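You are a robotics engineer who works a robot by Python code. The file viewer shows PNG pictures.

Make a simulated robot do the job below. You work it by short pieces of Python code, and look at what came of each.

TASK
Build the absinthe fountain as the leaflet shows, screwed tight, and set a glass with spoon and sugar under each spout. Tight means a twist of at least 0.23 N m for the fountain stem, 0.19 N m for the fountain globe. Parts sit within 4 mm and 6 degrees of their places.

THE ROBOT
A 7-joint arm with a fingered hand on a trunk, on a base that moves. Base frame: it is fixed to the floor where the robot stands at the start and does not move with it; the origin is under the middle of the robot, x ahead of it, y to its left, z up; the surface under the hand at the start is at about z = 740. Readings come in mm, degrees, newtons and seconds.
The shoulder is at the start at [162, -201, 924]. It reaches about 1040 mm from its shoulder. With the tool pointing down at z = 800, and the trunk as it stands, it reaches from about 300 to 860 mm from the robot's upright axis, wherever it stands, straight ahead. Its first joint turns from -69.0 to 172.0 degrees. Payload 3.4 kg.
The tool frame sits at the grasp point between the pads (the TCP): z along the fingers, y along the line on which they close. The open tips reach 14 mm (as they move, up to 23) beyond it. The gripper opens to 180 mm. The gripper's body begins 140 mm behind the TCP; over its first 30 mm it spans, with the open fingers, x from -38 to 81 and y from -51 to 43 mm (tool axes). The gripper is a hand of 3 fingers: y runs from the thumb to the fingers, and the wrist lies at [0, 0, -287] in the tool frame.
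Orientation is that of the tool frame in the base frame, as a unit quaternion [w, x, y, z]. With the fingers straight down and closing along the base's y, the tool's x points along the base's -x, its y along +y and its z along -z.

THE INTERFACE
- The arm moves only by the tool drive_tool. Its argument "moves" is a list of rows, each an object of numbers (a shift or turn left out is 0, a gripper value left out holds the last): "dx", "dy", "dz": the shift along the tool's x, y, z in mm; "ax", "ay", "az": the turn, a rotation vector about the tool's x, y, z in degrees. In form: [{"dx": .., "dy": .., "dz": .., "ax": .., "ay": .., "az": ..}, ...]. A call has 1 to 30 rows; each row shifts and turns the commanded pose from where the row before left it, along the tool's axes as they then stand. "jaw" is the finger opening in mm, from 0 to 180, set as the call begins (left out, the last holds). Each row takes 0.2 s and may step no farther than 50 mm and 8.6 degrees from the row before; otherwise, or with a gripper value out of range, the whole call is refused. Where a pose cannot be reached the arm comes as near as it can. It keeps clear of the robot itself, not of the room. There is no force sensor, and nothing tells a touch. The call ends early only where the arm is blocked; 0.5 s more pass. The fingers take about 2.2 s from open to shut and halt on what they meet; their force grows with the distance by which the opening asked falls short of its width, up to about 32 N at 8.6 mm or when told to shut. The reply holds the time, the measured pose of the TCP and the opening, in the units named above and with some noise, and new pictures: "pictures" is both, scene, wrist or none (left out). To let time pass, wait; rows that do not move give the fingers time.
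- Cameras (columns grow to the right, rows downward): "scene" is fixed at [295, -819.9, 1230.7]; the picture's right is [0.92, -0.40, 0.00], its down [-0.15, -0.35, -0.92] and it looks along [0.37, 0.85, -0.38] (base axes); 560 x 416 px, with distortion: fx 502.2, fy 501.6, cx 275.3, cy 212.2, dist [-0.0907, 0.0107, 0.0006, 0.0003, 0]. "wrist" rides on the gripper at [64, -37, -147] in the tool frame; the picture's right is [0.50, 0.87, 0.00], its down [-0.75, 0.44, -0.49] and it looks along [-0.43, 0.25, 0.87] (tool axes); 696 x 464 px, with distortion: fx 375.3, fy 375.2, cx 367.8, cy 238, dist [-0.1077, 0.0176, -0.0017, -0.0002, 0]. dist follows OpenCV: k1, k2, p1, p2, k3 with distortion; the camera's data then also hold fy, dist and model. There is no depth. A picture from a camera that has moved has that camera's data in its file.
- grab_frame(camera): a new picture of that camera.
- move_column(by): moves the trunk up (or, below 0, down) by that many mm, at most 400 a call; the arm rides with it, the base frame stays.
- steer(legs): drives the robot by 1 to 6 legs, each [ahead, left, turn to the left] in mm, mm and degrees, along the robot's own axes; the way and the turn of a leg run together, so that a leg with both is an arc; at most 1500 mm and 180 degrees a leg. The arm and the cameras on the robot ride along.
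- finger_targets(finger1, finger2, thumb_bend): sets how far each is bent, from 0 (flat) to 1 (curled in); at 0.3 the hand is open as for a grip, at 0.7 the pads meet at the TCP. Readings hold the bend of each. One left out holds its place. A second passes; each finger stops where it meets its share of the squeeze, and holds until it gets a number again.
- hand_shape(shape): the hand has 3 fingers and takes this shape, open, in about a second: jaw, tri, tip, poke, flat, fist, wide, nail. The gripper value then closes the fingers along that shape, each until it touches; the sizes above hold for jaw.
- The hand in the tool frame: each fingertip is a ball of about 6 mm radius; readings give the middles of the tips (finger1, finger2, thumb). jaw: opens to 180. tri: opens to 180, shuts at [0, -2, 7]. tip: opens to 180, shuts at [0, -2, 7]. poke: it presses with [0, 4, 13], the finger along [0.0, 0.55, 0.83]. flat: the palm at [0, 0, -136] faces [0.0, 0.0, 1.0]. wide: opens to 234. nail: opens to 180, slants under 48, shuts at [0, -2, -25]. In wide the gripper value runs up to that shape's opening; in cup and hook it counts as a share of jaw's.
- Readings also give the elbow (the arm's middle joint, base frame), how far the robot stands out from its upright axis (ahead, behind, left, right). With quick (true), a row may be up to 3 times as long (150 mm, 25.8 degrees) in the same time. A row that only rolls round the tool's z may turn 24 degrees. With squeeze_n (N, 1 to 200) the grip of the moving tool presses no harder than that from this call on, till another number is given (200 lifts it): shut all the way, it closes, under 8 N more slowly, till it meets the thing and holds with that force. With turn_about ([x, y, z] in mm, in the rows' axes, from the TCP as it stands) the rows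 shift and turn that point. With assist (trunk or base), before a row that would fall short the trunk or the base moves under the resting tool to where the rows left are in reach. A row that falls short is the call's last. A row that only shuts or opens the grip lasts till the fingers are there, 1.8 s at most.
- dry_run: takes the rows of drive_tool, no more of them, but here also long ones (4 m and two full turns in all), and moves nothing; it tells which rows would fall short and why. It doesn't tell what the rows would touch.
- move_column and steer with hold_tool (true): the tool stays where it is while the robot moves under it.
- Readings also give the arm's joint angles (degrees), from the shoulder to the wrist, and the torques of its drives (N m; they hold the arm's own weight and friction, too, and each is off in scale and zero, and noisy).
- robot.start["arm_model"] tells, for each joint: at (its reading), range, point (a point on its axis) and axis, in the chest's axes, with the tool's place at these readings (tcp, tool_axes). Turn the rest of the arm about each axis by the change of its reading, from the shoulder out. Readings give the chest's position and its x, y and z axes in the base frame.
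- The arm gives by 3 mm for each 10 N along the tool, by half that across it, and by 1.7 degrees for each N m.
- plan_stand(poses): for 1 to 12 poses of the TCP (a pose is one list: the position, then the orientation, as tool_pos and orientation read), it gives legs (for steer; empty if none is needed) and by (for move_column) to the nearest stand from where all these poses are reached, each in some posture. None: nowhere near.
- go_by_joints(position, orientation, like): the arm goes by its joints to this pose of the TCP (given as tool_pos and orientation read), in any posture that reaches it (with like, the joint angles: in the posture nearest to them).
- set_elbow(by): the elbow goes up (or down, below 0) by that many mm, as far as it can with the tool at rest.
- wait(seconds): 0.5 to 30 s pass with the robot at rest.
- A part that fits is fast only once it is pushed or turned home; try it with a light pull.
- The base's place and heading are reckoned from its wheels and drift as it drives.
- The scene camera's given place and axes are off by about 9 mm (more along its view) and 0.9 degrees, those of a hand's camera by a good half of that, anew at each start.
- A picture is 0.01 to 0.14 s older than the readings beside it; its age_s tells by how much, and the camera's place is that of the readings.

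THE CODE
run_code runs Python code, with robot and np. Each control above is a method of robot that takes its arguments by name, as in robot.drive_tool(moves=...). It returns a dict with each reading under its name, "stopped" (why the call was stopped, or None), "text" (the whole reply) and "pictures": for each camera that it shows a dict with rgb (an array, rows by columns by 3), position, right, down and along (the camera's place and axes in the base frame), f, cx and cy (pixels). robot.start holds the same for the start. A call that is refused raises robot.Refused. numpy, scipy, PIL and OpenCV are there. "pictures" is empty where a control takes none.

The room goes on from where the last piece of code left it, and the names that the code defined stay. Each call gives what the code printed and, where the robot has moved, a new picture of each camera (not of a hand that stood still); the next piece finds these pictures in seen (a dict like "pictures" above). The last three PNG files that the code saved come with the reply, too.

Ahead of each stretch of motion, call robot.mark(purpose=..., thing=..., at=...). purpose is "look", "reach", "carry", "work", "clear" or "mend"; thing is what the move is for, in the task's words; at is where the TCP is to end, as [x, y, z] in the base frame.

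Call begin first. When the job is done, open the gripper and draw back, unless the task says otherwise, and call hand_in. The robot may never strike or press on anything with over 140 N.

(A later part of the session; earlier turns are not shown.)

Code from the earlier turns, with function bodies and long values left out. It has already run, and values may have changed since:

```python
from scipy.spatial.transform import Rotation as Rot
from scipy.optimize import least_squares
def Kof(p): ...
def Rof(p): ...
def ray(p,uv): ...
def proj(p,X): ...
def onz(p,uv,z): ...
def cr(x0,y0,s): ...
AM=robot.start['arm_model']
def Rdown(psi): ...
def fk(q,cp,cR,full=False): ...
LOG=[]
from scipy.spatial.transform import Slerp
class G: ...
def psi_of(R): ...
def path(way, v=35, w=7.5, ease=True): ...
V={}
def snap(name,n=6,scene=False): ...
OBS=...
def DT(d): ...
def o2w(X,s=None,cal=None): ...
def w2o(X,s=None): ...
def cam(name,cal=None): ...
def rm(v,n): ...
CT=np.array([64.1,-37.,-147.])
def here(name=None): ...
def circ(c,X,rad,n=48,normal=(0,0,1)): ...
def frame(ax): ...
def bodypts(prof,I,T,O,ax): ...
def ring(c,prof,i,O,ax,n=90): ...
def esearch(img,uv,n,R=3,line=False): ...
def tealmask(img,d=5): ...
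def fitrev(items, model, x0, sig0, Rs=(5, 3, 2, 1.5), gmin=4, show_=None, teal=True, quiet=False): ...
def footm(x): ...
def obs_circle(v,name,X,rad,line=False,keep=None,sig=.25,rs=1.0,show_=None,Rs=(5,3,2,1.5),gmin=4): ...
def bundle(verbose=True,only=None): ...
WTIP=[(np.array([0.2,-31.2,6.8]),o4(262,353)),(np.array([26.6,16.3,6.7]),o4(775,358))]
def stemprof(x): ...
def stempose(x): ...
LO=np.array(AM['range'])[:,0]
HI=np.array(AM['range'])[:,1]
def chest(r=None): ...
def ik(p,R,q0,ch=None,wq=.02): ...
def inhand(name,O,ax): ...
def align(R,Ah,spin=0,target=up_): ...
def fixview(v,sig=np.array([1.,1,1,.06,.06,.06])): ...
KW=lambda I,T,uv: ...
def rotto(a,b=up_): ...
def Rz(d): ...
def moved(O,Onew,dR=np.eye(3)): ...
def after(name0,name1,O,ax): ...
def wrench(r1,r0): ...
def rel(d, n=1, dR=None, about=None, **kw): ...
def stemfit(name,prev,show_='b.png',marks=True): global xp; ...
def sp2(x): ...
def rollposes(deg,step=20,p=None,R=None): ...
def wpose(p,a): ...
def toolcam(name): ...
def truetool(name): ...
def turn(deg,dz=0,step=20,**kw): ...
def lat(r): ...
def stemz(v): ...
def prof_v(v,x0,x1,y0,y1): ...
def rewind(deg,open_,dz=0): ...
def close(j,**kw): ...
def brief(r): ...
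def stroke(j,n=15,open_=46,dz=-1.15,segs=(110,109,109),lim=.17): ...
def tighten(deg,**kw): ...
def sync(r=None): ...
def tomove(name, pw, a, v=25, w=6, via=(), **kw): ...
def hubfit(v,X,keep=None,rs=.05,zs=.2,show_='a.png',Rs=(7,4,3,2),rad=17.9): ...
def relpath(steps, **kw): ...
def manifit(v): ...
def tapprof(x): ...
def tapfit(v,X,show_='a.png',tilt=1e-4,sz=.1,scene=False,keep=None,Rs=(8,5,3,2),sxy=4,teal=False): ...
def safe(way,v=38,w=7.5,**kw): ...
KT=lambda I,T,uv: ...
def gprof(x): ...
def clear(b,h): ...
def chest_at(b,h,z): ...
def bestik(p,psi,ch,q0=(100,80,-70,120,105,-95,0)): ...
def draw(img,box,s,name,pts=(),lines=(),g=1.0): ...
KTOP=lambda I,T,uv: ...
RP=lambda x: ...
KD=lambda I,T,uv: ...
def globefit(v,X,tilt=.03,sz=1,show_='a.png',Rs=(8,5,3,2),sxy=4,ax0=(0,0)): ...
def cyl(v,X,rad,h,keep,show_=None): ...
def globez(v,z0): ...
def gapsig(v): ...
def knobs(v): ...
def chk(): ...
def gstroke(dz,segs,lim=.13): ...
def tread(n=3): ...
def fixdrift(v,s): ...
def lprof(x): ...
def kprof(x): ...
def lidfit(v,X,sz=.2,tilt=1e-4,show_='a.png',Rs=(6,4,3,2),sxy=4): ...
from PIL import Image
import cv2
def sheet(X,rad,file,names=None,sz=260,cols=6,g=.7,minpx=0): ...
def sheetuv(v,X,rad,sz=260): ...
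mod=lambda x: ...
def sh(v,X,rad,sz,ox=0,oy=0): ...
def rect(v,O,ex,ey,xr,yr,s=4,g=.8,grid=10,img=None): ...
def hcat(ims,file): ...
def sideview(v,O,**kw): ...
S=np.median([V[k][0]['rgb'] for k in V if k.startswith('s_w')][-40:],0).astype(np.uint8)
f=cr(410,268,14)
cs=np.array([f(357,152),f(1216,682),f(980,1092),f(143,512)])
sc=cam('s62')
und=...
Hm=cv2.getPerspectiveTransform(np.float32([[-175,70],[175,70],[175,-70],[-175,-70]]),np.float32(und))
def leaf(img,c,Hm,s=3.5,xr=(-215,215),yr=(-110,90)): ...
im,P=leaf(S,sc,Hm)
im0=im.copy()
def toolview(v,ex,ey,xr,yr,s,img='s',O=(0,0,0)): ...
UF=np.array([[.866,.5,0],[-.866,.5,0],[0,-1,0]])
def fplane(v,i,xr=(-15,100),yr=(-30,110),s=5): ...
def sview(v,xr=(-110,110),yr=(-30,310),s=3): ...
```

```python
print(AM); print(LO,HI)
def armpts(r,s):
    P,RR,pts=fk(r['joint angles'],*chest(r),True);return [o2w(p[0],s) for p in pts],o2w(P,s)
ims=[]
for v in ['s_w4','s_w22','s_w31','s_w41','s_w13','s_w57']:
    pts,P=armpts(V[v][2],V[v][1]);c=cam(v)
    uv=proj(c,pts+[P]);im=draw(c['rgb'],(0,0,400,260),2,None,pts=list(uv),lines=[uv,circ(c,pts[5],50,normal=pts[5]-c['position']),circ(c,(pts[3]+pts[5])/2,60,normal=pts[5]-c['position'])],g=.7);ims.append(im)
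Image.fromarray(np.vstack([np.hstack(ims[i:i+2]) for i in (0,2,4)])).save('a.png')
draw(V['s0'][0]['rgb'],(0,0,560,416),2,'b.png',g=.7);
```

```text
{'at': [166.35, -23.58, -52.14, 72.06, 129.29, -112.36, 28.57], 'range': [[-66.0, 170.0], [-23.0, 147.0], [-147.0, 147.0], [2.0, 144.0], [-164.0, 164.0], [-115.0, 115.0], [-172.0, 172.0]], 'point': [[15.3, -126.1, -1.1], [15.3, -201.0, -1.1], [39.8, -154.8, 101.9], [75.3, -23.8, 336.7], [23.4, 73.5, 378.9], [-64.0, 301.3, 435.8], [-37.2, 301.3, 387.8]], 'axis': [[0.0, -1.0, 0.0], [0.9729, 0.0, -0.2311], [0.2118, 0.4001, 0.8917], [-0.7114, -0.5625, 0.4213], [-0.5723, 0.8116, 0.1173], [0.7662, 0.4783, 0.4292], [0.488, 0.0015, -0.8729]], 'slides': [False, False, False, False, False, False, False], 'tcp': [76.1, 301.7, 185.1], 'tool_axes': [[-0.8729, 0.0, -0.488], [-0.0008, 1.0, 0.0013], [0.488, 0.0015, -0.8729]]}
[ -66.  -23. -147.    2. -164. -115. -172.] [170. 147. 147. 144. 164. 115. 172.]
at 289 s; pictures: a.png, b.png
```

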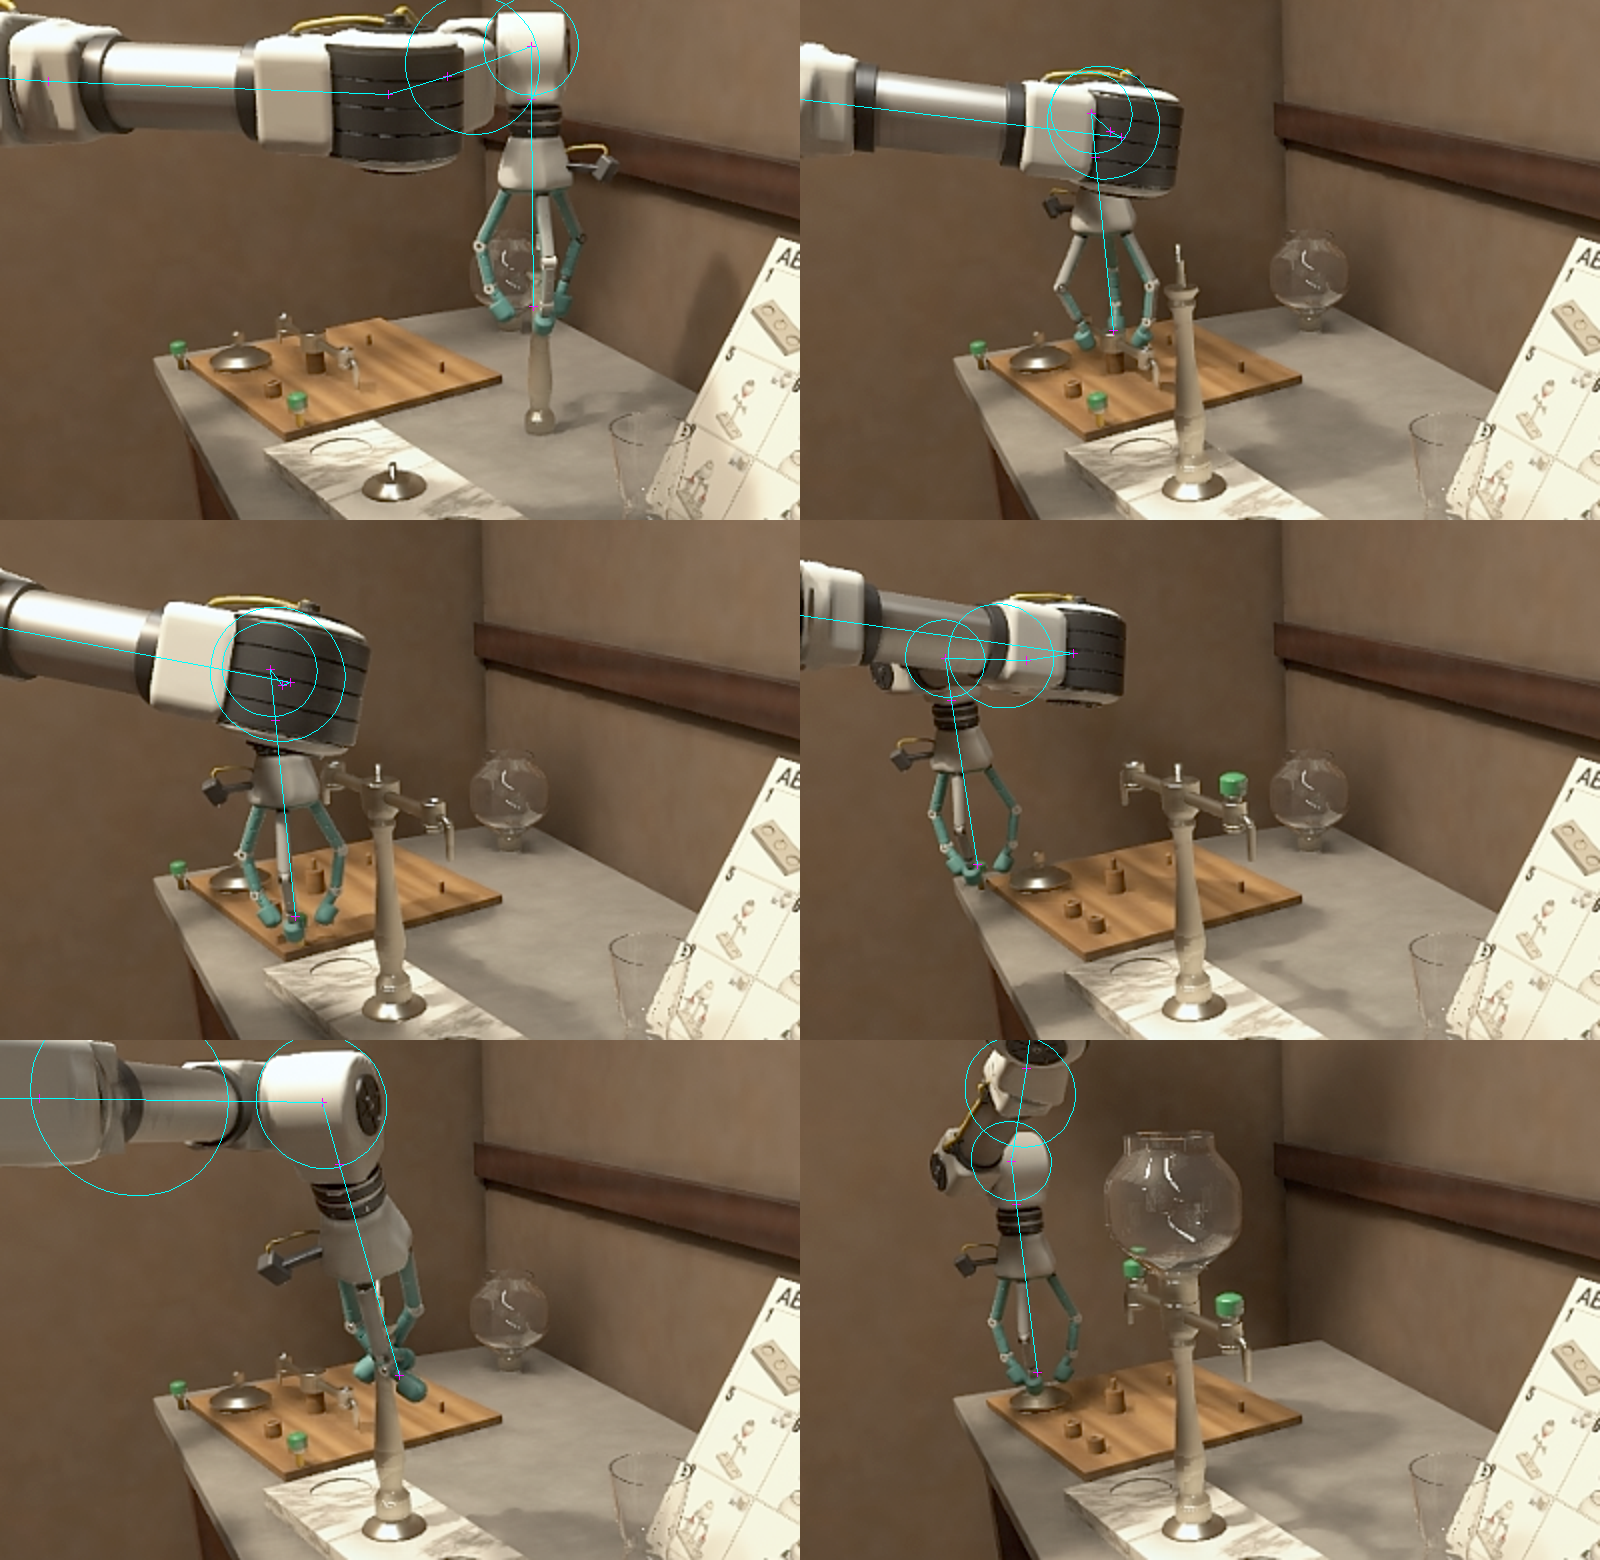

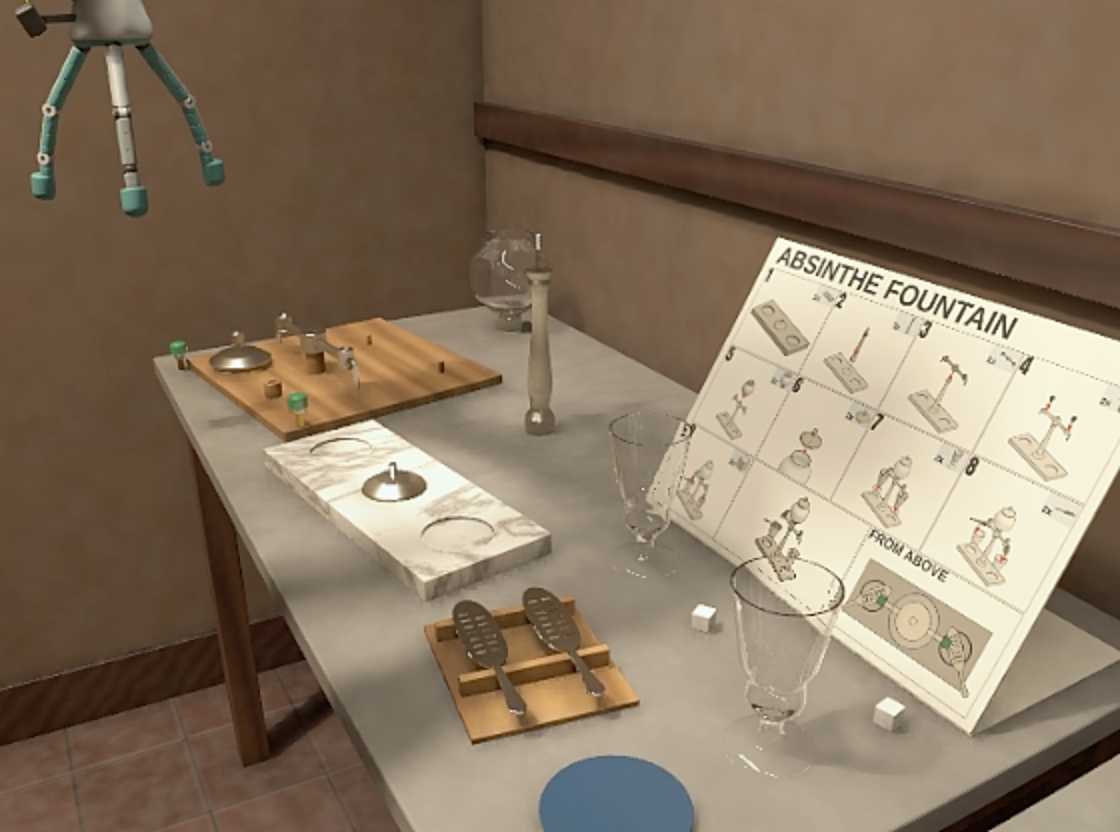

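```python
AXS=np.array(AM['axis'],float);AXS/=np.linalg.norm(AXS,axis=1)[:,None];PTS=np.array(AM['point'],float);AT=np.array(AM['at'],float)
def rv(a,t):
    K=np.array([[0,-a[2],a[1]],[a[2],0,-a[0]],[-a[1],a[0],0]]);return np.eye(3)+np.sin(t)*K+(1-np.cos(t))*K@K
def fkj(q,cp,cR):
    R=np.eye(3);t=np.zeros(3);ps=[];ax=[]
    for i in range(7):
        ps.append(cp+cR@(R@PTS[i]+t));ax.append(cR@R@AXS[i]);Ri=rv(AXS[i],np.radians(q[i]-AT[i]));t=t+R@(PTS[i]-Ri@PTS[i]);R=R@Ri
    P=cp+cR@(R@np.array(AM['tcp'])+t);RR=cR@R@np.array(AM['tool_axes']).T;ps=np.array(ps);ax=np.array(ax)
    J=np.vstack([np.cross(ax,P-ps).T,ax.T*300]);return P,RR,ps,J
def track(q,P,R,ch,W=np.ones(7),it=6):
    q=np.array(q,float)
    for k in range(it):
        p,r,ps,J=fkj(q,*ch);e=np.r_[P-p,Rot.from_matrix(R@r.T).as_rotvec()*300]
        if np.linalg.norm(e)<.05: break
        Jw=J*W;q=q+np.degrees(W*(Jw.T@np.linalg.solve(Jw@Jw.T+25*np.eye(6),e)))
    return q
def swivel(q,ch):
    p,r,ps,J=fkj(q,*ch);S,E,Wr=ps[1],ps[3],ps[5];n=(Wr-S)/np.linalg.norm(Wr-S);e=E-S-((E-S)@n)*n;up=np.array([0,0,1.])-n[2]*n;up/=np.linalg.norm(up);rt=np.cross(n,up)
    return np.degrees(np.arctan2(e@up,e@rt))
out=[]
for a,b in zip(LOG[:-1],LOG[1:]):
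    if 'joint angles' not in a or 'joint angles' not in b: continue
    d=np.linalg.norm(np.array(a['tool_pos'])-b['tool_pos'])
    if d<60 or np.linalg.norm(np.array(a['robot x, y, heading'])-b['robot x, y, heading'])>3: continue
    qa,qb=np.array(a['joint angles']),np.array(b['joint angles']);ch=chest(b)
    Pa,Ra,_,_=fkj(qa,*ch);Pb,Rb,_,_=fkj(qb,*ch);sl=Slerp([0,1],Rot.from_matrix([Ra,Rb]));q=qa
    for u in np.linspace(0,1,15)[1:]: q=track(q,Pa+(Pb-Pa)*u,sl(u).as_matrix(),ch)
    print('t %.0f d %.0f dchest %.0f'%(b['clock'],d,b['chest position'][2]-a['chest position'][2]),'swivel a %.0f b %.0f pred %.0f'%(swivel(qa,chest(a)),swivel(qb,ch),swivel(q,ch)),qb.round(0),(q-qb).round(0))
print(robot.dry_run(moves=[dict(dz=-40)]))
```

```text
t 7 d 294 dchest 5 swivel a 24 b 6 pred 7 [ 111.    2.  -82.   81.  106. -101.  -63.] [ 1.  0. -1. -0.  1.  1. -0.]
t 16 d 199 dchest -7 swivel a -13 b -11 pred -10 [  98.   59.  -76.  100.   95. -107. -133.] [ 1.  0. -2. -0.  1.  1. -0.]
t 18 d 129 dchest -2 swivel a -11 b -5 pred -5 [  88.   62.  -82.  103.   87.  -93. -133.] [-1. -0.  1. -0. -0. -0. -0.]
t 25 d 256 dchest 0 swivel a -5 b -4 pred -5 [  90.   96.  -74.  144.  100.  -97. -163.] [ 3. -0. -2.  0. -0. -0.  0.]
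t 45 d 63 dchest 1 swivel a 5 b -7 pred -7 [  78.   92.  -58.  132.  100. -101. -166.] [ 11.  -0. -10.   0.  -0.  -0.   0.]
t 140 d 419 dchest 7 swivel a -4 b -6 pred -43 [ 88.  34. -84. 110.  85. -94.  86.] [-27. -12.  34.  -1. -21. -28.  -8.]
t 141 d 67 dchest 2 swivel a -6 b -6 pred -6 [ 83.  33. -88. 108.  79. -89.  85.] [ 0.  0. -0.  0.  0.  0.  0.]
t 148 d 454 dchest 5 swivel a -6 b -14 pred -14 [ 104.   88.  -72.  127.  108. -112.   54.] [-2. -0.  2.  0. -0. -0.  0.]
t 157 d 284 dchest -1 swivel a -9 b -3 pred -2 [ 80.  62. -86. 137.  80. -90.  25.] [ 3.  0. -3.  0.  0.  1.  0.]
t 164 d 397 dchest -0 swivel a -3 b -16 pred -16 [  99.   95.  -68.  120.  103. -113.  -22.] [ 0. -0. -0.  0. -0. -0.  0.]
t 177 d 696 dchest 0 swivel a -16 b -4 pred -10 [ 86.  11. -93. 110.  81. -88.  50.] [-5. -0.  4. -0. -3. -5. -1.]
t 184 d 538 dchest 12 swivel a -5 b -11 pred -10 [  99.   77.  -68.  132.  109. -109.    8.] [ 7.  0. -7. -0.  0.  2. -1.]
t 192 d 332 dchest -10 swivel a -13 b -6 pred -15 [ 101.   32.  -83.   75.   93. -101.  -56.] [-5. -1.  9. -0. -6. -5. -0.]
t 197 d 171 dchest 2 swivel a -6 b -5 pred -4 [ 89.  22. -86.  57.  84. -88. -66.] [ 1.  0. -1.  0.  1.  1.  0.]
t 205 d 219 dchest 220 swivel a -5 b -40 pred -4 [  76.   16.  -58.   50.   61. -102.  -73.] [ 11.   5. -29.   2.  26.  12.   4.]
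t 209 d 430 dchest 2 swivel a -40 b -3 pred -3 [  64.   89.  -60.  131.   92.  -93. -161.] [-17.  -0.  18.   0.  -0.  -1.   0.]
t 270 d 87 dchest 0 swivel a -2 b -11 pred -11 [  34.   85.  -18.  129.   96. -105.   -4.] [ 0.  0. -0. -0.  0.  0. -0.]
t 275 d 582 dchest -0 swivel a -11 b -20 pred -44 [ 58.  18. -88.  94.  58. -85.  28.] [-16.  -5.  20.  -2. -15. -13. -11.]
t 278 d 68 dchest 0 swivel a 10 b 9 pred 9 [  72.   12. -116.   87.   71.  -61.   34.] [ 0.  0. -0.  0. -0. -0.  0.]
t 285 d 609 dchest -1 swivel a 9 b -7 pred -7 [ 112.   87.  -95.  128.  101. -102.   -8.] [ 7. -0. -7. -0.  0.  0. -0.]
{'stopped': None, 'text': 'every row is in reach\nfingertips at the last pose, as now bent (base frame): [[492.0, 133.0, 1255.0], [552.0, 117.0, 1254.0], [508.0, 73.0, 1255.0]]', 'every row is in reach': '', 'fingertips at the last pose, as now bent (base frame)': [[492.0, 133.0, 1255.0], [552.0, 117.0, 1254.0], [508.0, 73.0, 1255.0]], 'pictures': {}}
at 289 s; pictures: scene, wrist
```

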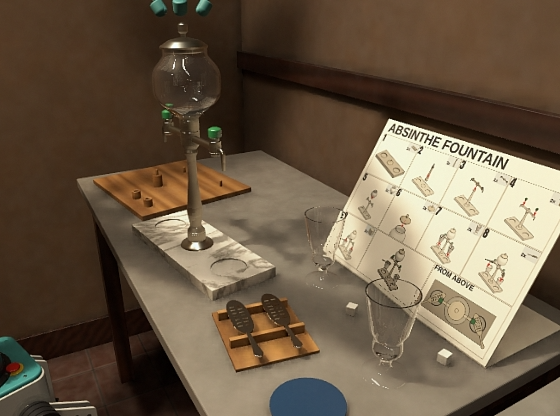

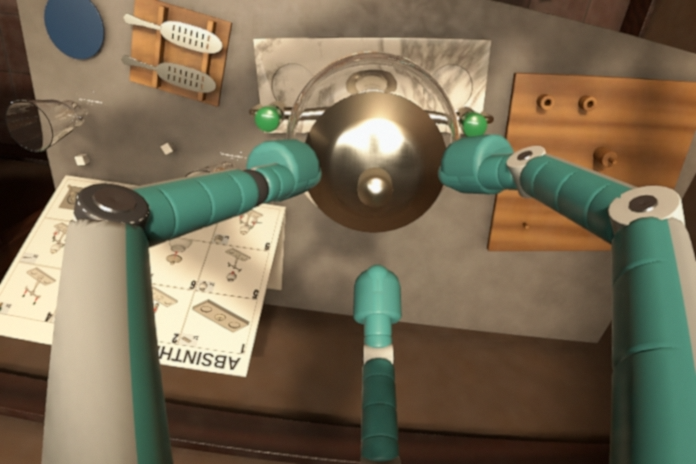

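```python
F0=G.L['foot'][:2].copy();RL=G.L['recL'][:2].copy();RR_=G.L['recR'][:2].copy();UM=(RL-RR_)/np.linalg.norm(RL-RR_);AZM=np.degrees(np.arctan2(UM[1],UM[0]));print(AZM)
az=lambda a:np.array([np.cos(np.radians(a)),np.sin(np.radians(a)),0])
def Rlean(psi,lean,th):
    # down-pointing with roll psi, then leaned so that the wrist goes toward azimuth lean by th
    return Rot.from_rotvec(np.cross([0,0,1],az(lean))*np.radians(th)).as_matrix()@Rdown(psi)
def seg(a,b,r,n=None):
    a=np.array(a,float);b=np.array(b,float);n=n or max(2,int(np.linalg.norm(b-a)/max(4,np.min(r)*.7))+1);r=np.broadcast_to(r,2)
    return np.c_[np.linspace(a,b,n),np.linspace(r[0],r[1],n)]
def handmodel(gap,tips=True):
    S=[];gap=np.broadcast_to(gap,3)
    for u,g in zip(UF,gap):
        rho=g/2+6;k1=np.interp(g,[0,21,56,180],[53,58,68,84]),np.interp(g,[0,21,56,180],[69,70,74,85]);k2=np.interp(g,[0,21,56,180],[34,43,58,100]),np.interp(g,[0,21,56,180],[21,23,26,33])
        P=lambda r,d:u*r+[0,0,-d]
        S+=[seg(P(31,137),P(*k1),9),seg(P(*k1),P(*k2),9),np.r_[P(*k1),11][None],np.r_[P(*k2),10][None]]
        if tips: S+=[seg(P(*k2),P(rho+12,4),6),np.r_[P(rho+13,3),13.5][None],np.r_[P(rho+7,-3.5),12.5][None]]
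        S+=[np.r_[P(36,150),14][None],np.r_[P(20,165),24][None]]
        S+=[np.r_[-u*24+[0,0,-150],14][None]]
    S+=[seg([0,0,-160],[0,0,-250],[28,36]),np.r_[0,0,-287,56][None],np.r_[CT+[0,0,-14],21][None],seg(CT*[1,1,0]+[0,0,-183],[26,-15,-183],6),seg(CT*[1,1,0]+[0,0,-163],[26,-15,-163],6)]
    return np.vstack(S)
def armmodel(ps):
    return np.vstack([seg(ps[1],ps[3],62),np.r_[ps[3],88][None],seg(ps[3],ps[4],70),seg(ps[4],ps[5],55)])
def fountain():
    S=[seg([*F0,770],[*F0,1010],17),seg([*F0,1040],[*F0,1050],[36,48]),seg([*F0,1070],[*F0,1100],61),np.r_[F0,1125,54][None],seg([*F0,1160],[*F0,1182],[22,10])]
    S+=[np.c_[F0+36*np.array([az(a)[:2] for a in range(0,360,30)]),np.full(12,1152),np.full(12,10)]]
    for s in (1,-1):
        u=az(103)[:2]*s;P=lambda r,z:[*(F0+u*r),z]
        S+=[seg(P(0,985),P(110,985),6),seg(P(95,978),P(95,1012),13),seg(P(110,985),P(120,972),5),seg(P(120,972),P(120,945),4.5)]
    return np.vstack(S)
FO=fountain()
LA=np.array([807.7,-407.1,737.5]);LB=np.array([759,10,737.5]);LEX=(LB-LA)/np.linalg.norm(LB-LA)
o,d=ray(cam('s62'),cr(330,110,6)(355,50));t=((LB-o)@LEX)/(d@LEX);LT=o+t*d;print('leaflet top',LT)
LEY=(LT-LB)/np.linalg.norm(LT-LB);LH=np.linalg.norm(LT-LB);LW=np.linalg.norm(LB-LA)
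def dleaf(S):
    q=S[:,:3]-LA;a=np.clip(q@LEX,0,LW);b=np.clip(q@LEY,0,LH);return (np.linalg.norm(q-np.outer(a,LEX)-np.outer(b,LEY),axis=1)-S[:,3]).min()
def dsph(S,O): return (np.linalg.norm(S[:,None,:3]-O[None,:,:3],axis=2)-S[:,None,3]-O[None,:,3]).min()
def dglass(S,c,z0):
    r=np.hypot(*(S[:,:2]-c).T);h=S[:,2]-z0;pr=np.array([(33,0),(33,3),(9,10),(9,24),(22,42),(20,56),(27,70),(36.5,135.5)],float)
    pts=np.vstack([np.linspace(a,b,14) for a,b in zip(pr[:-1],pr[1:])]);return (np.linalg.norm(np.c_[r,h][:,None]-pts[None],axis=2).min(1)-S[:,3]).min()
def place(S,p,R): return np.c_[S[:,:3]@R.T+p,S[:,3]]
ZG=755.5
def glasspose(c,z0,gapaz,lean,th,a=90,hc=113):
    R=Rlean(180-a-gapaz,lean,th);return np.r_[c,z0+hc]-7*R[:,2],R
for side,c,inw in (('L',RL,AZM+180),('R',RR_,AZM)):
    for th in (15,20,25):
        for dl in (0,25,45):
            s=1 if side=='L' else -1;lean=inw+180+s*dl;row=[]
            for dg in (0,10,20):
                p,R=glasspose(c,ZG+6,inw+s*dg,lean,th,a=210 if side=='L' else 90);row.append(min(dsph(place(handmodel(g),p,R),FO) for g in (66,90)))
            print(side,th,dl,np.round(row))
```

```text
104.40930469833278
leaflet top [ 912.69   27.94 1001.78]
L 15 0 [20. 20. 17.]
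L 15 25 [17. 20. 19.]
L 15 45 [ 7. 14. 17.]
L 20 0 [32. 30. 21.]
L 20 25 [19. 25. 31.]
L 20 45 [ 6. 14. 20.]
L 25 0 [36. 34. 25.]
L 25 25 [20. 26. 33.]
L 25 45 [ 6. 13. 20.]
R 15 0 [20. 21. 12.]
R 15 25 [19. 18. 18.]
R 15 45 [ 9. 15. 14.]
R 20 0 [32. 25. 17.]
R 20 25 [23. 29. 29.]
R 20 45 [10. 17. 24.]
R 25 0 [35. 29. 20.]
R 25 25 [24. 31. 35.]
R 25 45 [ 9. 17. 24.]
at 289 s; pictures: none, as the robot has not moved
```

```python
for side,c,inw in (('L',RL,AZM+180),('R',RR_,AZM)):
    s=1 if side=='L' else -1
    for th in (0,5,10):
        row=[]
        for dg in (-15,0,15):
            R=Rlean(180-(210 if side=='L' else 90)-(inw+s*dg),inw+180+s*15,th);p=np.r_[c,904.5]-7*R[:,2]
            row.append(min(dsph(place(handmodel(g),p+[0,0,dz],R),FO) for g in (16,30) for dz in (0,6)))
        print('sugar',side,th,np.round(row))
    ha=inw+180+s*45
    for L_ in (65,75):
        R=Rdown(180-ha);p=np.r_[c,892.5+7]+az(ha)*L_
        print('spoon',side,L_,[round(min(dsph(place(handmodel(g),p+[0,0,dz],R),FO) for dz in (0,8))) for g in (10,30)],[round(dglass(place(handmodel(g),p,R),c,ZG)) for g in (10,20,30,40)])
HM66=handmodel(66)
KEY={}
KEY['GL']=glasspose(RL,ZG,302,129.4,22,a=210)
KEY['GR']=glasspose(RR_,ZG,89,259.4,22,a=90)
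KEY['G2']=glasspose(G.L['rim2'][:2],737.5,302+40,129.4+40,22,a=210)
KEY['G1']=glasspose(G.L['rim1'][:2],737.5,89-30,259.4-30,22,a=90)
KEY['front']=glasspose(F0+az(AZM+90)[:2]*125,ZG+25,302+30,129.4+30,22,a=210)
KEY['SL']=(np.r_[RL,899.5]+az(AZM+45)*70,Rdown(180-AZM-45))
KEY['SR']=(np.r_[RR_,899.5]+az(AZM+135)*70,Rdown(180-AZM-135))
KEY['S1']=(np.array([508,-245,767.]),Rdown(-86.7))
KEY['Sfront']=(np.r_[F0,915]+az(AZM+90)*175,Rdown(0))
KEY['CL']=(np.r_[RL,911.5],Rlean(40,119,6))
KEY['CR']=(np.r_[RR_,911.5],Rlean(-14,270,6))
KEY['C2']=(np.array([758,-372,755.]),Rlean(0,200,6))
KEY['C1']=(np.array([698,-209,755.]),Rlean(0,200,6))
def iksw(p,R,ch,sw,q0=(70,70,-80,110,90,-80,0)):
    def res(q):
        P,RR,ps,J=fkj(q,*ch);return np.r_[P-p,Rot.from_matrix(R.T@RR).as_rotvec(degrees=True)*4,(swivel(q,ch)-sw)*.5]
    o=least_squares(res,np.array(q0,float),bounds=(LO,HI),max_nfev=30);return o.x,np.linalg.norm(o.fun[:6])
def evalstand(b,h,z,sw,keys=None):
    ch=chest_at(b,h,z);out=[]
    for k in keys or KEY:
        q,e=iksw(*KEY[k],ch,sw);ps=fkj(q,*ch)[2];A=armmodel(ps)
        out.append((k,round(e),round(np.minimum(q-LO,HI-q).min()),round(dsph(A,FO)),q.round().astype(int).tolist()))
    return out
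for b,h,z,sw in [((0,200),0,1400,0),((0,200),0,1400,25),((0,250),0,1300,20),((-20,331),0,1400,10)]:
    print(b,h,z,sw)
    for o in evalstand(b,h,z,sw): print('  ',o)
```

```text
sugar L 0 [ 7. 13. 11.]
sugar L 5 [ 5. 14. 14.]
sugar L 10 [ 6. 13. 14.]
spoon L 65 [16, 16] [1, -1, -4, -6]
spoon L 75 [23, 22] [9, 6, 3, 1]
sugar R 0 [12. 13.  7.]
sugar R 5 [10. 16.  9.]
sugar R 10 [10. 15. 14.]
spoon R 65 [10, 6] [1, -1, -4, -6]
spoon R 75 [20, 16] [9, 6, 3, 1]
(0, 200) 0 1400 0
   ('GL', 0, 26, 29, [71, 10, -113, 102, 55, -89, 40])
   ('GR', 0, 44, 112, [56, 55, -82, 100, 81, -56, -48])
   ('G2', 0, 66, 298, [51, 57, -73, 68, 65, -47, -85])
   ('G1', 0, 64, 172, [62, 42, -83, 68, 86, -51, -38])
   ('front', 0, 9, 118, [68, 42, -121, 135, 27, -87, 16])
   ('SL', 0, 33, 35, [74, 18, -107, 111, 67, -76, 39])
   ('SR', 0, 35, 78, [63, 55, -89, 109, 68, -75, -93])
   ('S1', 0, 22, 190, [40, 56, -70, 82, 65, -64, -150])
   ('Sfront', 0, 7, 82, [68, 52, -107, 137, 55, -78, 1])
   ('CL', 0, 34, 19, [75, 19, -105, 105, 68, -81, 42])
   ('CR', 0, 41, 57, [68, 49, -91, 103, 75, -72, -49])
   ('C2', 88, 18, 202, [60, 30, -88, 20, 90, -42, -98])
   ('C1', 11, 18, 136, [60, 21, -88, 20, 90, -54, -92])
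(0, 200) 0 1400 25
   ('GL', 0, 17, 54, [87, 2, -130, 103, 67, -73, 49])
   ('GR', 0, 27, 112, [84, 52, -120, 100, 95, -38, -47])
   ('G2', 0, 36, 298, [73, 57, -111, 69, 78, -34, -78])
   ('G1', 0, 37, 172, [77, 41, -110, 67, 104, -40, -40])
   ('front', 0, 1, 117, [91, 30, -146, 136, 30, -73, 36])
   ('SL', 0, 20, 55, [92, 11, -127, 112, 77, -56, 45])
   ('SR', 0, 19, 78, [92, 50, -128, 109, 78, -56, -87])
   ('S1', 0, 28, 190, [65, 57, -110, 83, 78, -49, -144])
   ('Sfront', 0, 7, 82, [97, 42, -139, 137, 57, -57, 14])
   ('CL', 0, 22, 40, [92, 12, -125, 106, 79, -62, 47])
   ('CR', 0, 23, 57, [92, 44, -124, 104, 87, -53, -45])
   ('C2', 88, 18, 202, [60, 30, -88, 20, 90, -42, -98])
   ('C1', 11, 18, 136, [60, 21, -88, 20, 90, -54, -92])
(0, 250) 0 1300 20
   ('GL', 0, 26, 35, [94, 15, -121, 118, 69, -82, 46])
   ('GR', 0, 29, 112, [95, 62, -118, 106, 102, -49, -53])
   ('G2', 0, 38, 298, [83, 64, -109, 73, 85, -44, -88])
   ('G1', 0, 39, 172, [86, 50, -108, 74, 105, -49, -41])
   ('front', 26, 0, 84, [93, 47, -128, 144, 45, -81, 15])
   ('SL', 0, 20, 47, [99, 23, -118, 124, 83, -65, 41])
   ('SR', 0, 22, 78, [104, 60, -125, 115, 87, -66, -96])
   ('S1', 0, 22, 190, [74, 67, -106, 91, 82, -59, -150])
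   ('Sfront', 12, 0, 65, [108, 56, -131, 144, 76, -67, -3])
   ('CL', 0, 27, 30, [99, 24, -116, 117, 84, -71, 43])
   ('CR', 0, 26, 57, [102, 54, -121, 109, 94, -63, -52])
   ('C2', 74, 18, 164, [67, 34, -85, 20, 90, -52, -104])
   ('C1', 0, 38, 155, [72, 35, -99, 40, 97, -60, -86])
(-20, 331) 0 1400 10
   ('GL', 0, 27, 54, [77, 26, -120, 111, 51, -81, 36])
   ('GR', 0, 58, 112, [62, 60, -87, 86, 98, -56, -71])
   ('G2', 13, 18, 201, [61, 41, -73, 20, 90, -46, -128])
   ('G1', 0, 27, 120, [65, 33, -76, 29, 101, -60, -73])
   ('front', 0, 9, 118, [69, 63, -121, 135, 22, -73, 1])
   ('SL', 0, 26, 55, [81, 35, -115, 118, 68, -68, 30])
   ('SR', 0, 46, 78, [71, 63, -97, 98, 77, -68, -111])
   ('S1', 3, 0, 187, [50, 54, -81, 58, 82, -58, -172])
   ('Sfront', 0, 10, 82, [73, 69, -110, 134, 59, -70, -18])
   ('CL', 0, 33, 36, [81, 34, -112, 111, 69, -73, 33])
   ('CR', 0, 49, 57, [75, 57, -98, 94, 85, -66, -66])
   ('C2', 147, 18, 153, [59, 36, -88, 20, 90, -35, -102])
   ('C1', 55, 18, 96, [59, 29, -85, 20, 90, -47, -99])
at 289 s; pictures: none, as the robot has not moved
```

```python
KEY['front']=glasspose(F0+az(AZM+90)[:2]*100,ZG+22,302+30,129.4+30,22,a=210)
KEY['Sfront']=(np.r_[F0,915]+az(AZM+90)*150,Rdown(20))
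KEY['CL']=(np.r_[RL,911.5],Rlean(38,135,8))
KEY['C1']=(np.array([698,-209,755.]),Rlean(0,190,8))
import itertools,time
t0=time.time();res=[]
keys=['GL','G2','front','SL','S1','Sfront','CL','C1']
for sx,sy,z,h,sw in itertools.product((-30,20),(40,100,160),(1300,1380),(0,20),(10,25)):
    b=np.array([sx,sy])-Rz(h)[:2,:2]@[22,-201]
    o=evalstand(b,h,z,sw,keys);res.append((min(min(x[3]-25,2*x[2]-3*x[1]) for x in o),b.round(),h,z,sw,[(x[0],x[1],x[2],x[3]) for x in o]))
res.sort(key=lambda x:-x[0])
for r in res[:12]: print(r)
print(time.time()-t0)
```

```text
(7, array([ -2., 241.]), 0, 1380, 10, [('GL', 0, 28, 34), ('G2', 0, 60, 297), ('front', 0, 8, 94), ('SL', 0, 27, 43), ('S1', 0, 19, 190), ('Sfront', 0, 8, 60), ('CL', 0, 31, 32), ('C1', 7, 18, 121)])
(7, array([-69., 221.]), 20, 1380, 10, [('GL', 0, 31, 34), ('G2', 0, 62, 297), ('front', 0, 8, 94), ('SL', 0, 27, 43), ('S1', 0, 19, 190), ('Sfront', 0, 8, 60), ('CL', 0, 31, 32), ('C1', 8, 18, 121)])
(4, array([ -2., 241.]), 0, 1380, 25, [('GL', 0, 17, 53), ('G2', 0, 39, 298), ('front', 0, 2, 94), ('SL', 0, 20, 55), ('S1', 0, 21, 190), ('Sfront', 0, 8, 60), ('CL', 0, 21, 45), ('C1', 7, 18, 121)])
(0, array([-69., 221.]), 20, 1380, 25, [('GL', 0, 17, 53), ('G2', 0, 62, 298), ('front', 0, 0, 94), ('SL', 0, 18, 55), ('S1', 0, 21, 190), ('Sfront', 0, 0, 60), ('CL', 0, 19, 45), ('C1', 8, 18, 121)])
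(-6, array([-52., 241.]), 0, 1300, 10, [('GL', 0, 27, 42), ('G2', 0, 54, 294), ('front', 0, 7, 94), ('SL', 0, 30, 47), ('S1', 0, 18, 190), ('Sfront', 0, 10, 60), ('CL', 0, 35, 32), ('C1', 14, 18, 123)])
(-6, array([-52., 241.]), 0, 1300, 25, [('GL', 0, 24, 58), ('G2', 0, 35, 295), ('front', 0, 6, 94), ('SL', 0, 27, 58), ('S1', 0, 19, 190), ('Sfront', 0, 10, 60), ('CL', 0, 27, 45), ('C1', 14, 18, 123)])
(-6, array([-119.,  221.]), 20, 1300, 10, [('GL', 0, 27, 42), ('G2', 0, 56, 294), ('front', 0, 7, 94), ('SL', 0, 30, 47), ('S1', 0, 17, 190), ('Sfront', 0, 10, 60), ('CL', 0, 35, 32), ('C1', 14, 18, 122)])
(-6, array([-119.,  221.]), 20, 1300, 25, [('GL', 0, 21, 59), ('G2', 0, 43, 295), ('front', 0, 0, 94), ('SL', 0, 22, 58), ('S1', 0, 18, 190), ('Sfront', 0, 0, 59), ('CL', 0, 22, 45), ('C1', 14, 18, 122)])
(-12, array([ -2., 241.]), 0, 1300, 10, [('GL', 0, 25, 23), ('G2', 0, 55, 298), ('front', 4, 0, 90), ('SL', 0, 21, 35), ('S1', 0, 22, 190), ('Sfront', 0, 1, 60), ('CL', 0, 26, 25), ('C1', 0, 47, 161)])
(-12, array([ -2., 241.]), 0, 1300, 25, [('GL', 0, 22, 43), ('G2', 0, 29, 298), ('front', 4, 0, 89), ('SL', 0, 21, 51), ('S1', 0, 24, 190), ('Sfront', 0, 1, 60), ('CL', 0, 26, 40), ('C1', 0, 40, 163)])
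(-12, array([-69., 221.]), 20, 1300, 10, [('GL', 0, 25, 24), ('G2', 0, 66, 298), ('front', 4, 0, 89), ('SL', 0, 21, 35), ('S1', 0, 22, 190), ('Sfront', 0, 1, 60), ('CL', 0, 26, 25), ('C1', 0, 46, 161)])
(-12, array([-69., 221.]), 20, 1300, 25, [('GL', 0, 19, 43), ('G2', 0, 34, 298), ('front', 4, 0, 89), ('SL', 0, 20, 51), ('S1', 0, 24, 190), ('Sfront', 0, 0, 59), ('CL', 0, 20, 40), ('C1', 0, 46, 162)])
83.77155113220215
at 289 s; pictures: none, as the robot has not moved
```

```python
def chestw(r=None,s=None):
    cp,cR=chest(r);s=G.stand if s is None else s;return o2w(cp,s),DT(G.cal['drift'][s])[0]@cR
GLASSES={'1':(G.L['rim1'][:2].copy(),737.5),'2':(G.L['rim2'][:2].copy(),737.5)}
def wpath(start,way,v=38,w=7.5):
    p0,R0=G.p,G.R;G.p,G.R=start
    try: return path([(p,Rdown(a) if np.isscalar(a) else a) for p,a in way],v,w)
    finally: G.p,G.R=p0,R0
def sim(way,gap,q=None,ch=None,held=None,skip=(),v=38,w=7.5,each=False):
    q=np.array(G.r['joint angles']) if q is None else q;ch=ch or chestw();P,R,_,_=fkj(q,*ch)
    ps=wpath((P,R),way,v,w);H=handmodel(gap);rows=[]
    for p,R in ps:
        q=track(q,p,R,ch);P,_,pts,_=fkj(q,*ch);A=armmodel(pts);Hh=place(H,p,R);al=np.vstack([A,Hh]+([place(held,p,R)] if held is not None else []))
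        rows.append([dsph(A,FO),dsph(Hh,FO),dsph(place(held,p,R),FO) if held is not None else 999,dleaf(al),min([dglass(al,*GLASSES[k]) for k in GLASSES if k not in skip]+[999]),(al[:,2]-al[:,3]).min(),np.minimum(q-LO,HI-q).min(),np.linalg.norm(P-p)])
        if each: print(p.round(),np.round(rows[-1]),q.round(),round(swivel(q,ch)))
    rows=np.array(rows);print(len(ps),'rows; arm-F,hand-F,held-F,leaf,glass,zmin,qmargin',rows[:,:7].min(0).round(),'ikerr',rows[:,7].max().round(1),'end q',q.round(),'sw',round(swivel(q,ch)),'end',rows[-1,:7].round());return q
def heldglass(p,R,c,z0):
    pts=[[*(c+r*az(a)[:2]),z0+h,1] for r,h in [(32,1),(21,42),(27,70),(36,135)] for a in range(0,360,20)];pts=np.array(pts);return np.c_[(pts[:,:3]-p)@R,pts[:,3]]
q0=np.array(G.r['joint angles'])
for b,z in [((-20,265),1403),((-15,275),1403)]:
    ch=chest_at(b,0,z);print(b,z,fkj(q0,*ch)[0],psi_of(fkj(q0,*ch)[1]))
    for rot in (40,):
        pg,Rg=glasspose(GLASSES['2'][0],737.5,302+rot,129.4+rot,22,a=210)
        q=sim([(pg-Rg[:,2]*90,Rg)],105,q0,ch);q=sim([(pg,Rg)],105,q,ch)
        hg=heldglass(pg,Rg,*GLASSES['2'])
        gp=lambda c,dz,rot:glasspose(np.array(c,float),ZG+dz,302+rot,129.4+rot,22,a=210)
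        way=[(pg+[0,0,45],Rg),gp([520,-200],45,40),gp(F0+az(AZM+90)[:2]*112,35,25),gp(RL+az(AZM+55)[:2]*75,22,5),gp(RL,10,0)]
        q=sim(way,66,q,ch,hg,skip=('2',),each=b[0]==-20)
```

```text
(-20, 265) 1403 [ 373.03 -158.48 1223.48] 40.396392078976604
12 rows; arm-F,hand-F,held-F,leaf,glass,zmin,qmargin [305. 206. 999. 200.  59. 900.  14.] ikerr 0.0 end q [  81.   65. -110.   72.   85.  -42.  -89.] sw 22 end [327. 291. 999. 200.  59. 900.  37.]
3 rows; arm-F,hand-F,held-F,leaf,glass,zmin,qmargin [285. 293. 999. 130.  14. 817.  38.] ikerr 0.0 end q [  69.   50. -105.   46.  100.  -37. -105.] sw 30 end [285. 297. 999. 130.  14. 817.  42.]
[ 661. -356.  881.] [303. 300. 327. 108. 178. 762.  40.   0.] [  73.   53. -107.   51.   97.  -38. -102.] 28
[ 660. -355.  904.] [313. 303. 324. 116. 181. 784.  39.   0.] [  76.   55. -108.   56.   95.  -39.  -99.] 27
[ 648. -344.  909.] [307. 291. 308. 128. 173. 790.  36.   0.] [  78.   59. -111.   64.   90.  -38.  -92.] 26
[ 624. -321.  914.] [289. 261. 279. 149. 156. 794.  33.   0.] [  81.   64. -114.   75.   81.  -38.  -81.] 25
[ 593. -290.  917.] [267. 223. 243. 175. 140. 797.  30.   0.] [  82.   69. -117.   87.   71.  -38.  -70.] 23
[ 561. -256.  919.] [242. 183. 205. 202. 130. 799.  29.   0.] [  82.   73. -118.   97.   61.  -40.  -60.] 21
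[ 533. -222.  920.] [216. 146. 171. 225. 129. 800.  29.   0.] [  82.   75. -118.  106.   53.  -43.  -52.] 20
[ 513. -192.  920.] [194. 117. 142. 241. 132. 800.  29.   0.] [  80.   77. -118.  112.   47.  -45.  -45.] 18
[ 495. -162.  920.] [172.  92. 117. 255. 139. 800.  27.   0.] [  79.   76. -118.  117.   42.  -49.  -37.] 17
[ 477. -130.  919.] [152.  69.  96. 269. 151. 799.  23.   0.] [  78.   76. -119.  121.   37.  -53.  -29.] 16
[460. -98. 918.] [135.  52.  80. 282. 168. 798.  19.   0.] [  76.   74. -119.  125.   33.  -57.  -21.] 15
[443. -65. 917.] [122.  49.  72. 293. 188. 797.  15.   0.] [  74.   71. -119.  129.   30.  -62.  -14.] 14
[429. -31. 915.] [112.  51.  75. 303. 209. 796.  12.   0.] [  73.   68. -119.  132.   28.  -67.   -7.] 12
[418.   4. 914.] [107.  41.  82. 311. 231. 794.  11.   0.] [  71.   63. -119.  133.   27.  -72.   -1.] 10
[411.  38. 912.] [105.  35.  72. 319. 252. 793.  10.   0.] [  70.   58. -118.  134.   27.  -77.    5.] 7
[407.  72. 910.] [106.  36.  60. 326. 270. 791.  10.   0.] [  69.   52. -117.  134.   29.  -82.   10.] 4
[407. 111. 909.] [109.  41.  55. 334. 289. 789.  12.   0.] [  68.   45. -115.  132.   32.  -87.   17.] 0
[408. 157. 906.] [107.  25.  65. 348. 316. 787.  15.   0.] [  66.   36. -112.  129.   36.  -92.   24.] -4
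[410. 201. 904.] [ 99.  18.  47. 366. 344. 784.  19.   0.] [  65.   28. -110.  124.   40.  -96.   29.] -7
[413. 236. 901.] [ 84.  29.  45. 381. 367. 781.  17.   0.] [  64.   22. -108.  120.   43.  -98.   33.] -10
[416. 250. 897.] [ 74.  36.  47. 385. 375. 778.  15.   0.] [  63.   19. -106.  116.   44. -100.   36.] -12
[437. 246. 892.] [ 66.  26.  37. 366. 358. 773.  17.   0.] [  63.   19. -105.  113.   45.  -98.   35.] -11
[469. 233. 888.] [ 56.  28.  39. 332. 328. 768.  19.   0.] [  64.   20. -104.  108.   46.  -96.   32.] -9
[487. 224. 885.] [ 45.  31.  50. 312. 310. 766.  21.   0.] [  65.   20. -104.  106.   47.  -94.   31.] -9
24 rows; arm-F,hand-F,held-F,leaf,glass,zmin,qmargin [ 45.  18.  37. 108. 129. 762.  10.] ikerr 0.0 end q [  65.   20. -104.  106.   47.  -94.   31.] sw -9 end [ 45.  31.  50. 312. 310. 766.  21.]
(-15, 275) 1403 [ 378.03 -148.48 1223.48] 40.396392078976604
12 rows; arm-F,hand-F,held-F,leaf,glass,zmin,qmargin [301. 196. 999. 200.  59. 900.  14.] ikerr 0.0 end q [  81.   65. -110.   71.   87.  -41.  -91.] sw 22 end [327. 291. 999. 200.  59. 900.  37.]
3 rows; arm-F,hand-F,held-F,leaf,glass,zmin,qmargin [279. 293. 999. 130.  14. 817.  38.] ikerr 0.0 end q [  69.   50. -105.   44.  101.  -37. -108.] sw 31 end [279. 297. 999. 130.  14. 817.  42.]
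24 rows; arm-F,hand-F,held-F,leaf,glass,zmin,qmargin [ 44.  18.  37. 108. 129. 762.   9.] ikerr 0.0 end q [  65.   22. -104.  107.   47.  -94.   31.] sw -8 end [ 44.  31.  50. 312. 310. 766.  21.]
at 289 s; pictures: none, as the robot has not moved
```

```python
pg,Rg=glasspose(GLASSES['2'][0],737.5,342,169.4,22,a=210)
p0,R0=here()
way=[(p0+[10,-70,8],Rlean(10,169,3)),(np.array([575,-220,1130.]),Rlean(0,169,14)),(pg-Rg[:,2]*95,Rg)]
q=sim(way,105,each=True)
```

```text
[ 517.   84. 1225.] [ 259.   43.  999.  392.  387. 1208.   10.    0.] [ 111.   89.  -92.  127.  101. -105.  -11.] -10
[ 526.   46. 1228.] [ 268.   38.  999.  384.  377. 1209.    9.    0.] [ 112.   93.  -92.  126.   98. -106.  -20.] -12
[ 533.    8. 1226.] [ 275.   48.  999.  376.  364. 1206.    9.    0.] [ 112.   96.  -92.  125.   95. -106.  -27.] -13
[ 540.  -31. 1219.] [ 282.   66.  999.  369.  349. 1197.   10.    0.] [ 111.  100.  -92.  123.   92. -105.  -35.] -14
[ 546.  -71. 1207.] [ 288.   90.  999.  363.  333. 1184.   12.    0.] [ 111.  103.  -93.  121.   88. -103.  -42.] -15
[ 552. -109. 1192.] [ 294.  118.  999.  354.  316. 1167.   15.    0.] [ 110.  107.  -94.  118.   85. -100.  -50.] -15
[ 559. -146. 1175.] [ 301.  149.  999.  345.  300. 1148.   19.    0.] [109. 109. -96. 115.  82. -96. -57.] -14
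[ 565. -180. 1156.] [ 306.  178.  999.  334.  284. 1127.   23.    0.] [109. 111. -98. 111.  80. -92. -63.] -13
[ 573. -211. 1136.] [ 311.  194.  999.  323.  263. 1106.   28.    0.] [ 108.  112. -100.  107.   78.  -87.  -69.] -11
[ 580. -238. 1116.] [ 315.  209.  999.  310.  238. 1084.   33.    0.] [ 108.  113. -103.  104.   77.  -82.  -74.] -10
[ 588. -263. 1090.] [ 318.  225.  999.  294.  210. 1057.   34.    0.] [ 107.  113. -106.   99.   76.  -77.  -80.] -7
[ 597. -287. 1061.] [ 320.  238.  999.  276.  179. 1026.   35.    0.] [ 107.  112. -110.   95.   76.  -70.  -85.] -3
[ 605. -309. 1027.] [322. 255. 999. 255. 146. 991.  31.   0.] [ 107.  110. -116.   89.   77.  -63.  -89.] 1
[ 614. -329.  991.] [324. 274. 999. 233. 109. 953.  25.   0.] [ 108.  108. -122.   83.   80.  -55.  -94.] 7
[ 622. -343.  961.] [324. 289. 999. 214.  78. 921.  18.   0.] [ 109.  105. -129.   77.   84.  -47.  -99.] 14
[ 626. -349.  945.] [324. 291. 999. 204.  63. 905.  13.   0.] [ 110.  103. -134.   74.   88.  -43. -101.] 19
16 rows; arm-F,hand-F,held-F,leaf,glass,zmin,qmargin [259.  38. 999. 204.  63. 905.   9.] ikerr 0.0 end q [ 110.  103. -134.   74.   88.  -43. -101.] sw 19 end [324. 291. 999. 204.  63. 905.  13.]
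at 289 s; pictures: none, as the robot has not moved
```

```python
robot.mark(purpose='reach',thing='glass',at=[float(x) for x in w2o(pg)])
r=safe(way,jaw=105)
if r and not r['stopped']:
    snap('w63',6,True)
    r=robot.steer(legs=[[-24,-60,-25.4]],hold_tool=True);LOG.append(r);G.r=r;print(r['text'])
    G.cal['drift'][5]=G.cal['drift'][4].copy();G.stand=5;sync(r);snap('w64',8,True)
```

```text
t 293.9 world [ 625.74 -345.56  946.28] err [0.13 3.48 1.21] psi -11.9 roterr [-0.28  0.15  0.15] gap 103.9 
  q [106.1, 103.5, -130.2, 75.5, 87.7, -43.6, -100.9] tau [2.32, -7.31, 8.31, -0.61, -0.78, 0.18, -0.05] elbow [192.5, -210.6, 1361.0] 
  tips [[51.4, 28.0, 6.2], [-50.6, 29.8, 7.1], [0.5, -59.2, 6.6]] 
clock: 298.3
tool_pos: [632.1, -336.2, 947.7]
orientation: [0.182, -0.108, 0.976, -0.052]
finger_gap: 103.9
shape: jaw
bend: [0.47, 0.47, 0.47]
fingertips: [[51.4, 28.0, 6.2], [-50.6, 29.8, 7.1], [0.5, -59.2, 6.6]]
joint angles: [94.0, 59.8, -131.0, 71.4, 95.0, -34.8, -88.3]
joint torques: [19.43, -1.75, 6.89, -2.59, -0.62, 0.21, -0.11]
elbow: [209.0, -250.2, 1401.2]
trunk travel left (down, up): [-515.0, 27.0]
robot x, y, heading: [-31.8, 270.4, 0.5]
stands out: [712.0, 287.0, 255.0, 695.0]
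chest position: [-27.5, 259.6, 1409.3]
chest axes: [[0.9999, 0.0108, -0.0032], [-0.0107, 0.9999, 0.0063], [0.0033, -0.0063, 1.0]]
at 298 s; pictures: scene, wrist
```

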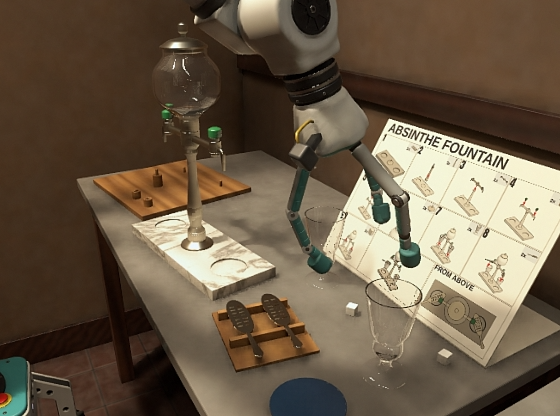

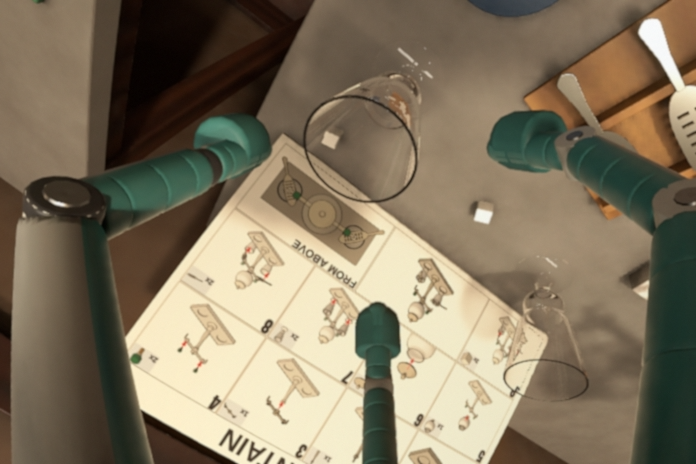

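```python
def sugobs(v,name,rad=20):
    # centroid of the bright top face
    c=cam(v);X=G.L[name];im=rect(v,X,[1,0,0],[0,1,0],(-rad,rad),(-rad,rad),s=5,g=1,grid=0).astype(float).mean(2)
    hi=np.percentile(im,95);lo=np.median(im);m=(im>lo+.62*(hi-lo)).astype(np.uint8);n,lab,st,ce=cv2.connectedComponentsWithStats(m)
    k=1+np.argmax(st[1:,4]);(cx,cy),(w,h),a=cv2.minAreaRect(np.argwhere(lab==k)[:,::-1].astype(np.float32))
    P=X+[cx/5-rad,rad-cy/5,0];print(v,name,P,'size',round(w/5,1),round(h/5,1),'yaw',round((-a)%90,1));rm(v,name);OBS.append((v,name,tuple(proj(c,P)[0]),.4));return P,(-a)%90
for v in ['w63','w64']:
    obs_circle(v,'rim2',G.L['rim2'],35.9,line=True,gmin=2,rs=.5,sig=.25,Rs=(12,6,3,1.5),show_='a.png')
    obs_circle(v,'rim1',G.L['rim1'],35.9,line=True,gmin=2,rs=.3,sig=.25,Rs=(8,4,2.5,1.5),show_='b.png')
    sugobs(v,'sug1');sugobs(v,'sug2')
c=cam('w64');draw(c['rgb'],(230,20,696,420),3,'c.png',pts=list(proj(c,[G.L[k] for k in ['rack_c','rack_d','sp1e','sp2e','marb_fr','sug1','sug2']])));
```

```text
w63 rim2 [ 664.21 -354.21   36.05]
w63 rim1 [705.24 -91.32  35.92]
w63 sug1 [ 698.77 -206.79  753.23] size 15.2 16.0 yaw 37.1
w63 sug2 [ 758.27 -367.77  753.21] size 14.7 15.5 yaw 18.4
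w64 rim2 [ 669.23 -350.16   36.14]
w64 rim1 [708.62 -86.08  36.09]
w64 sug1 [ 702.72 -202.2   753.23] size 15.4 16.0 yaw 37.7
w64 sug2 [ 763.35 -363.51  753.21] size 14.4 15.4 yaw 18.9
at 298 s; pictures: a.png, b.png, c.png
```

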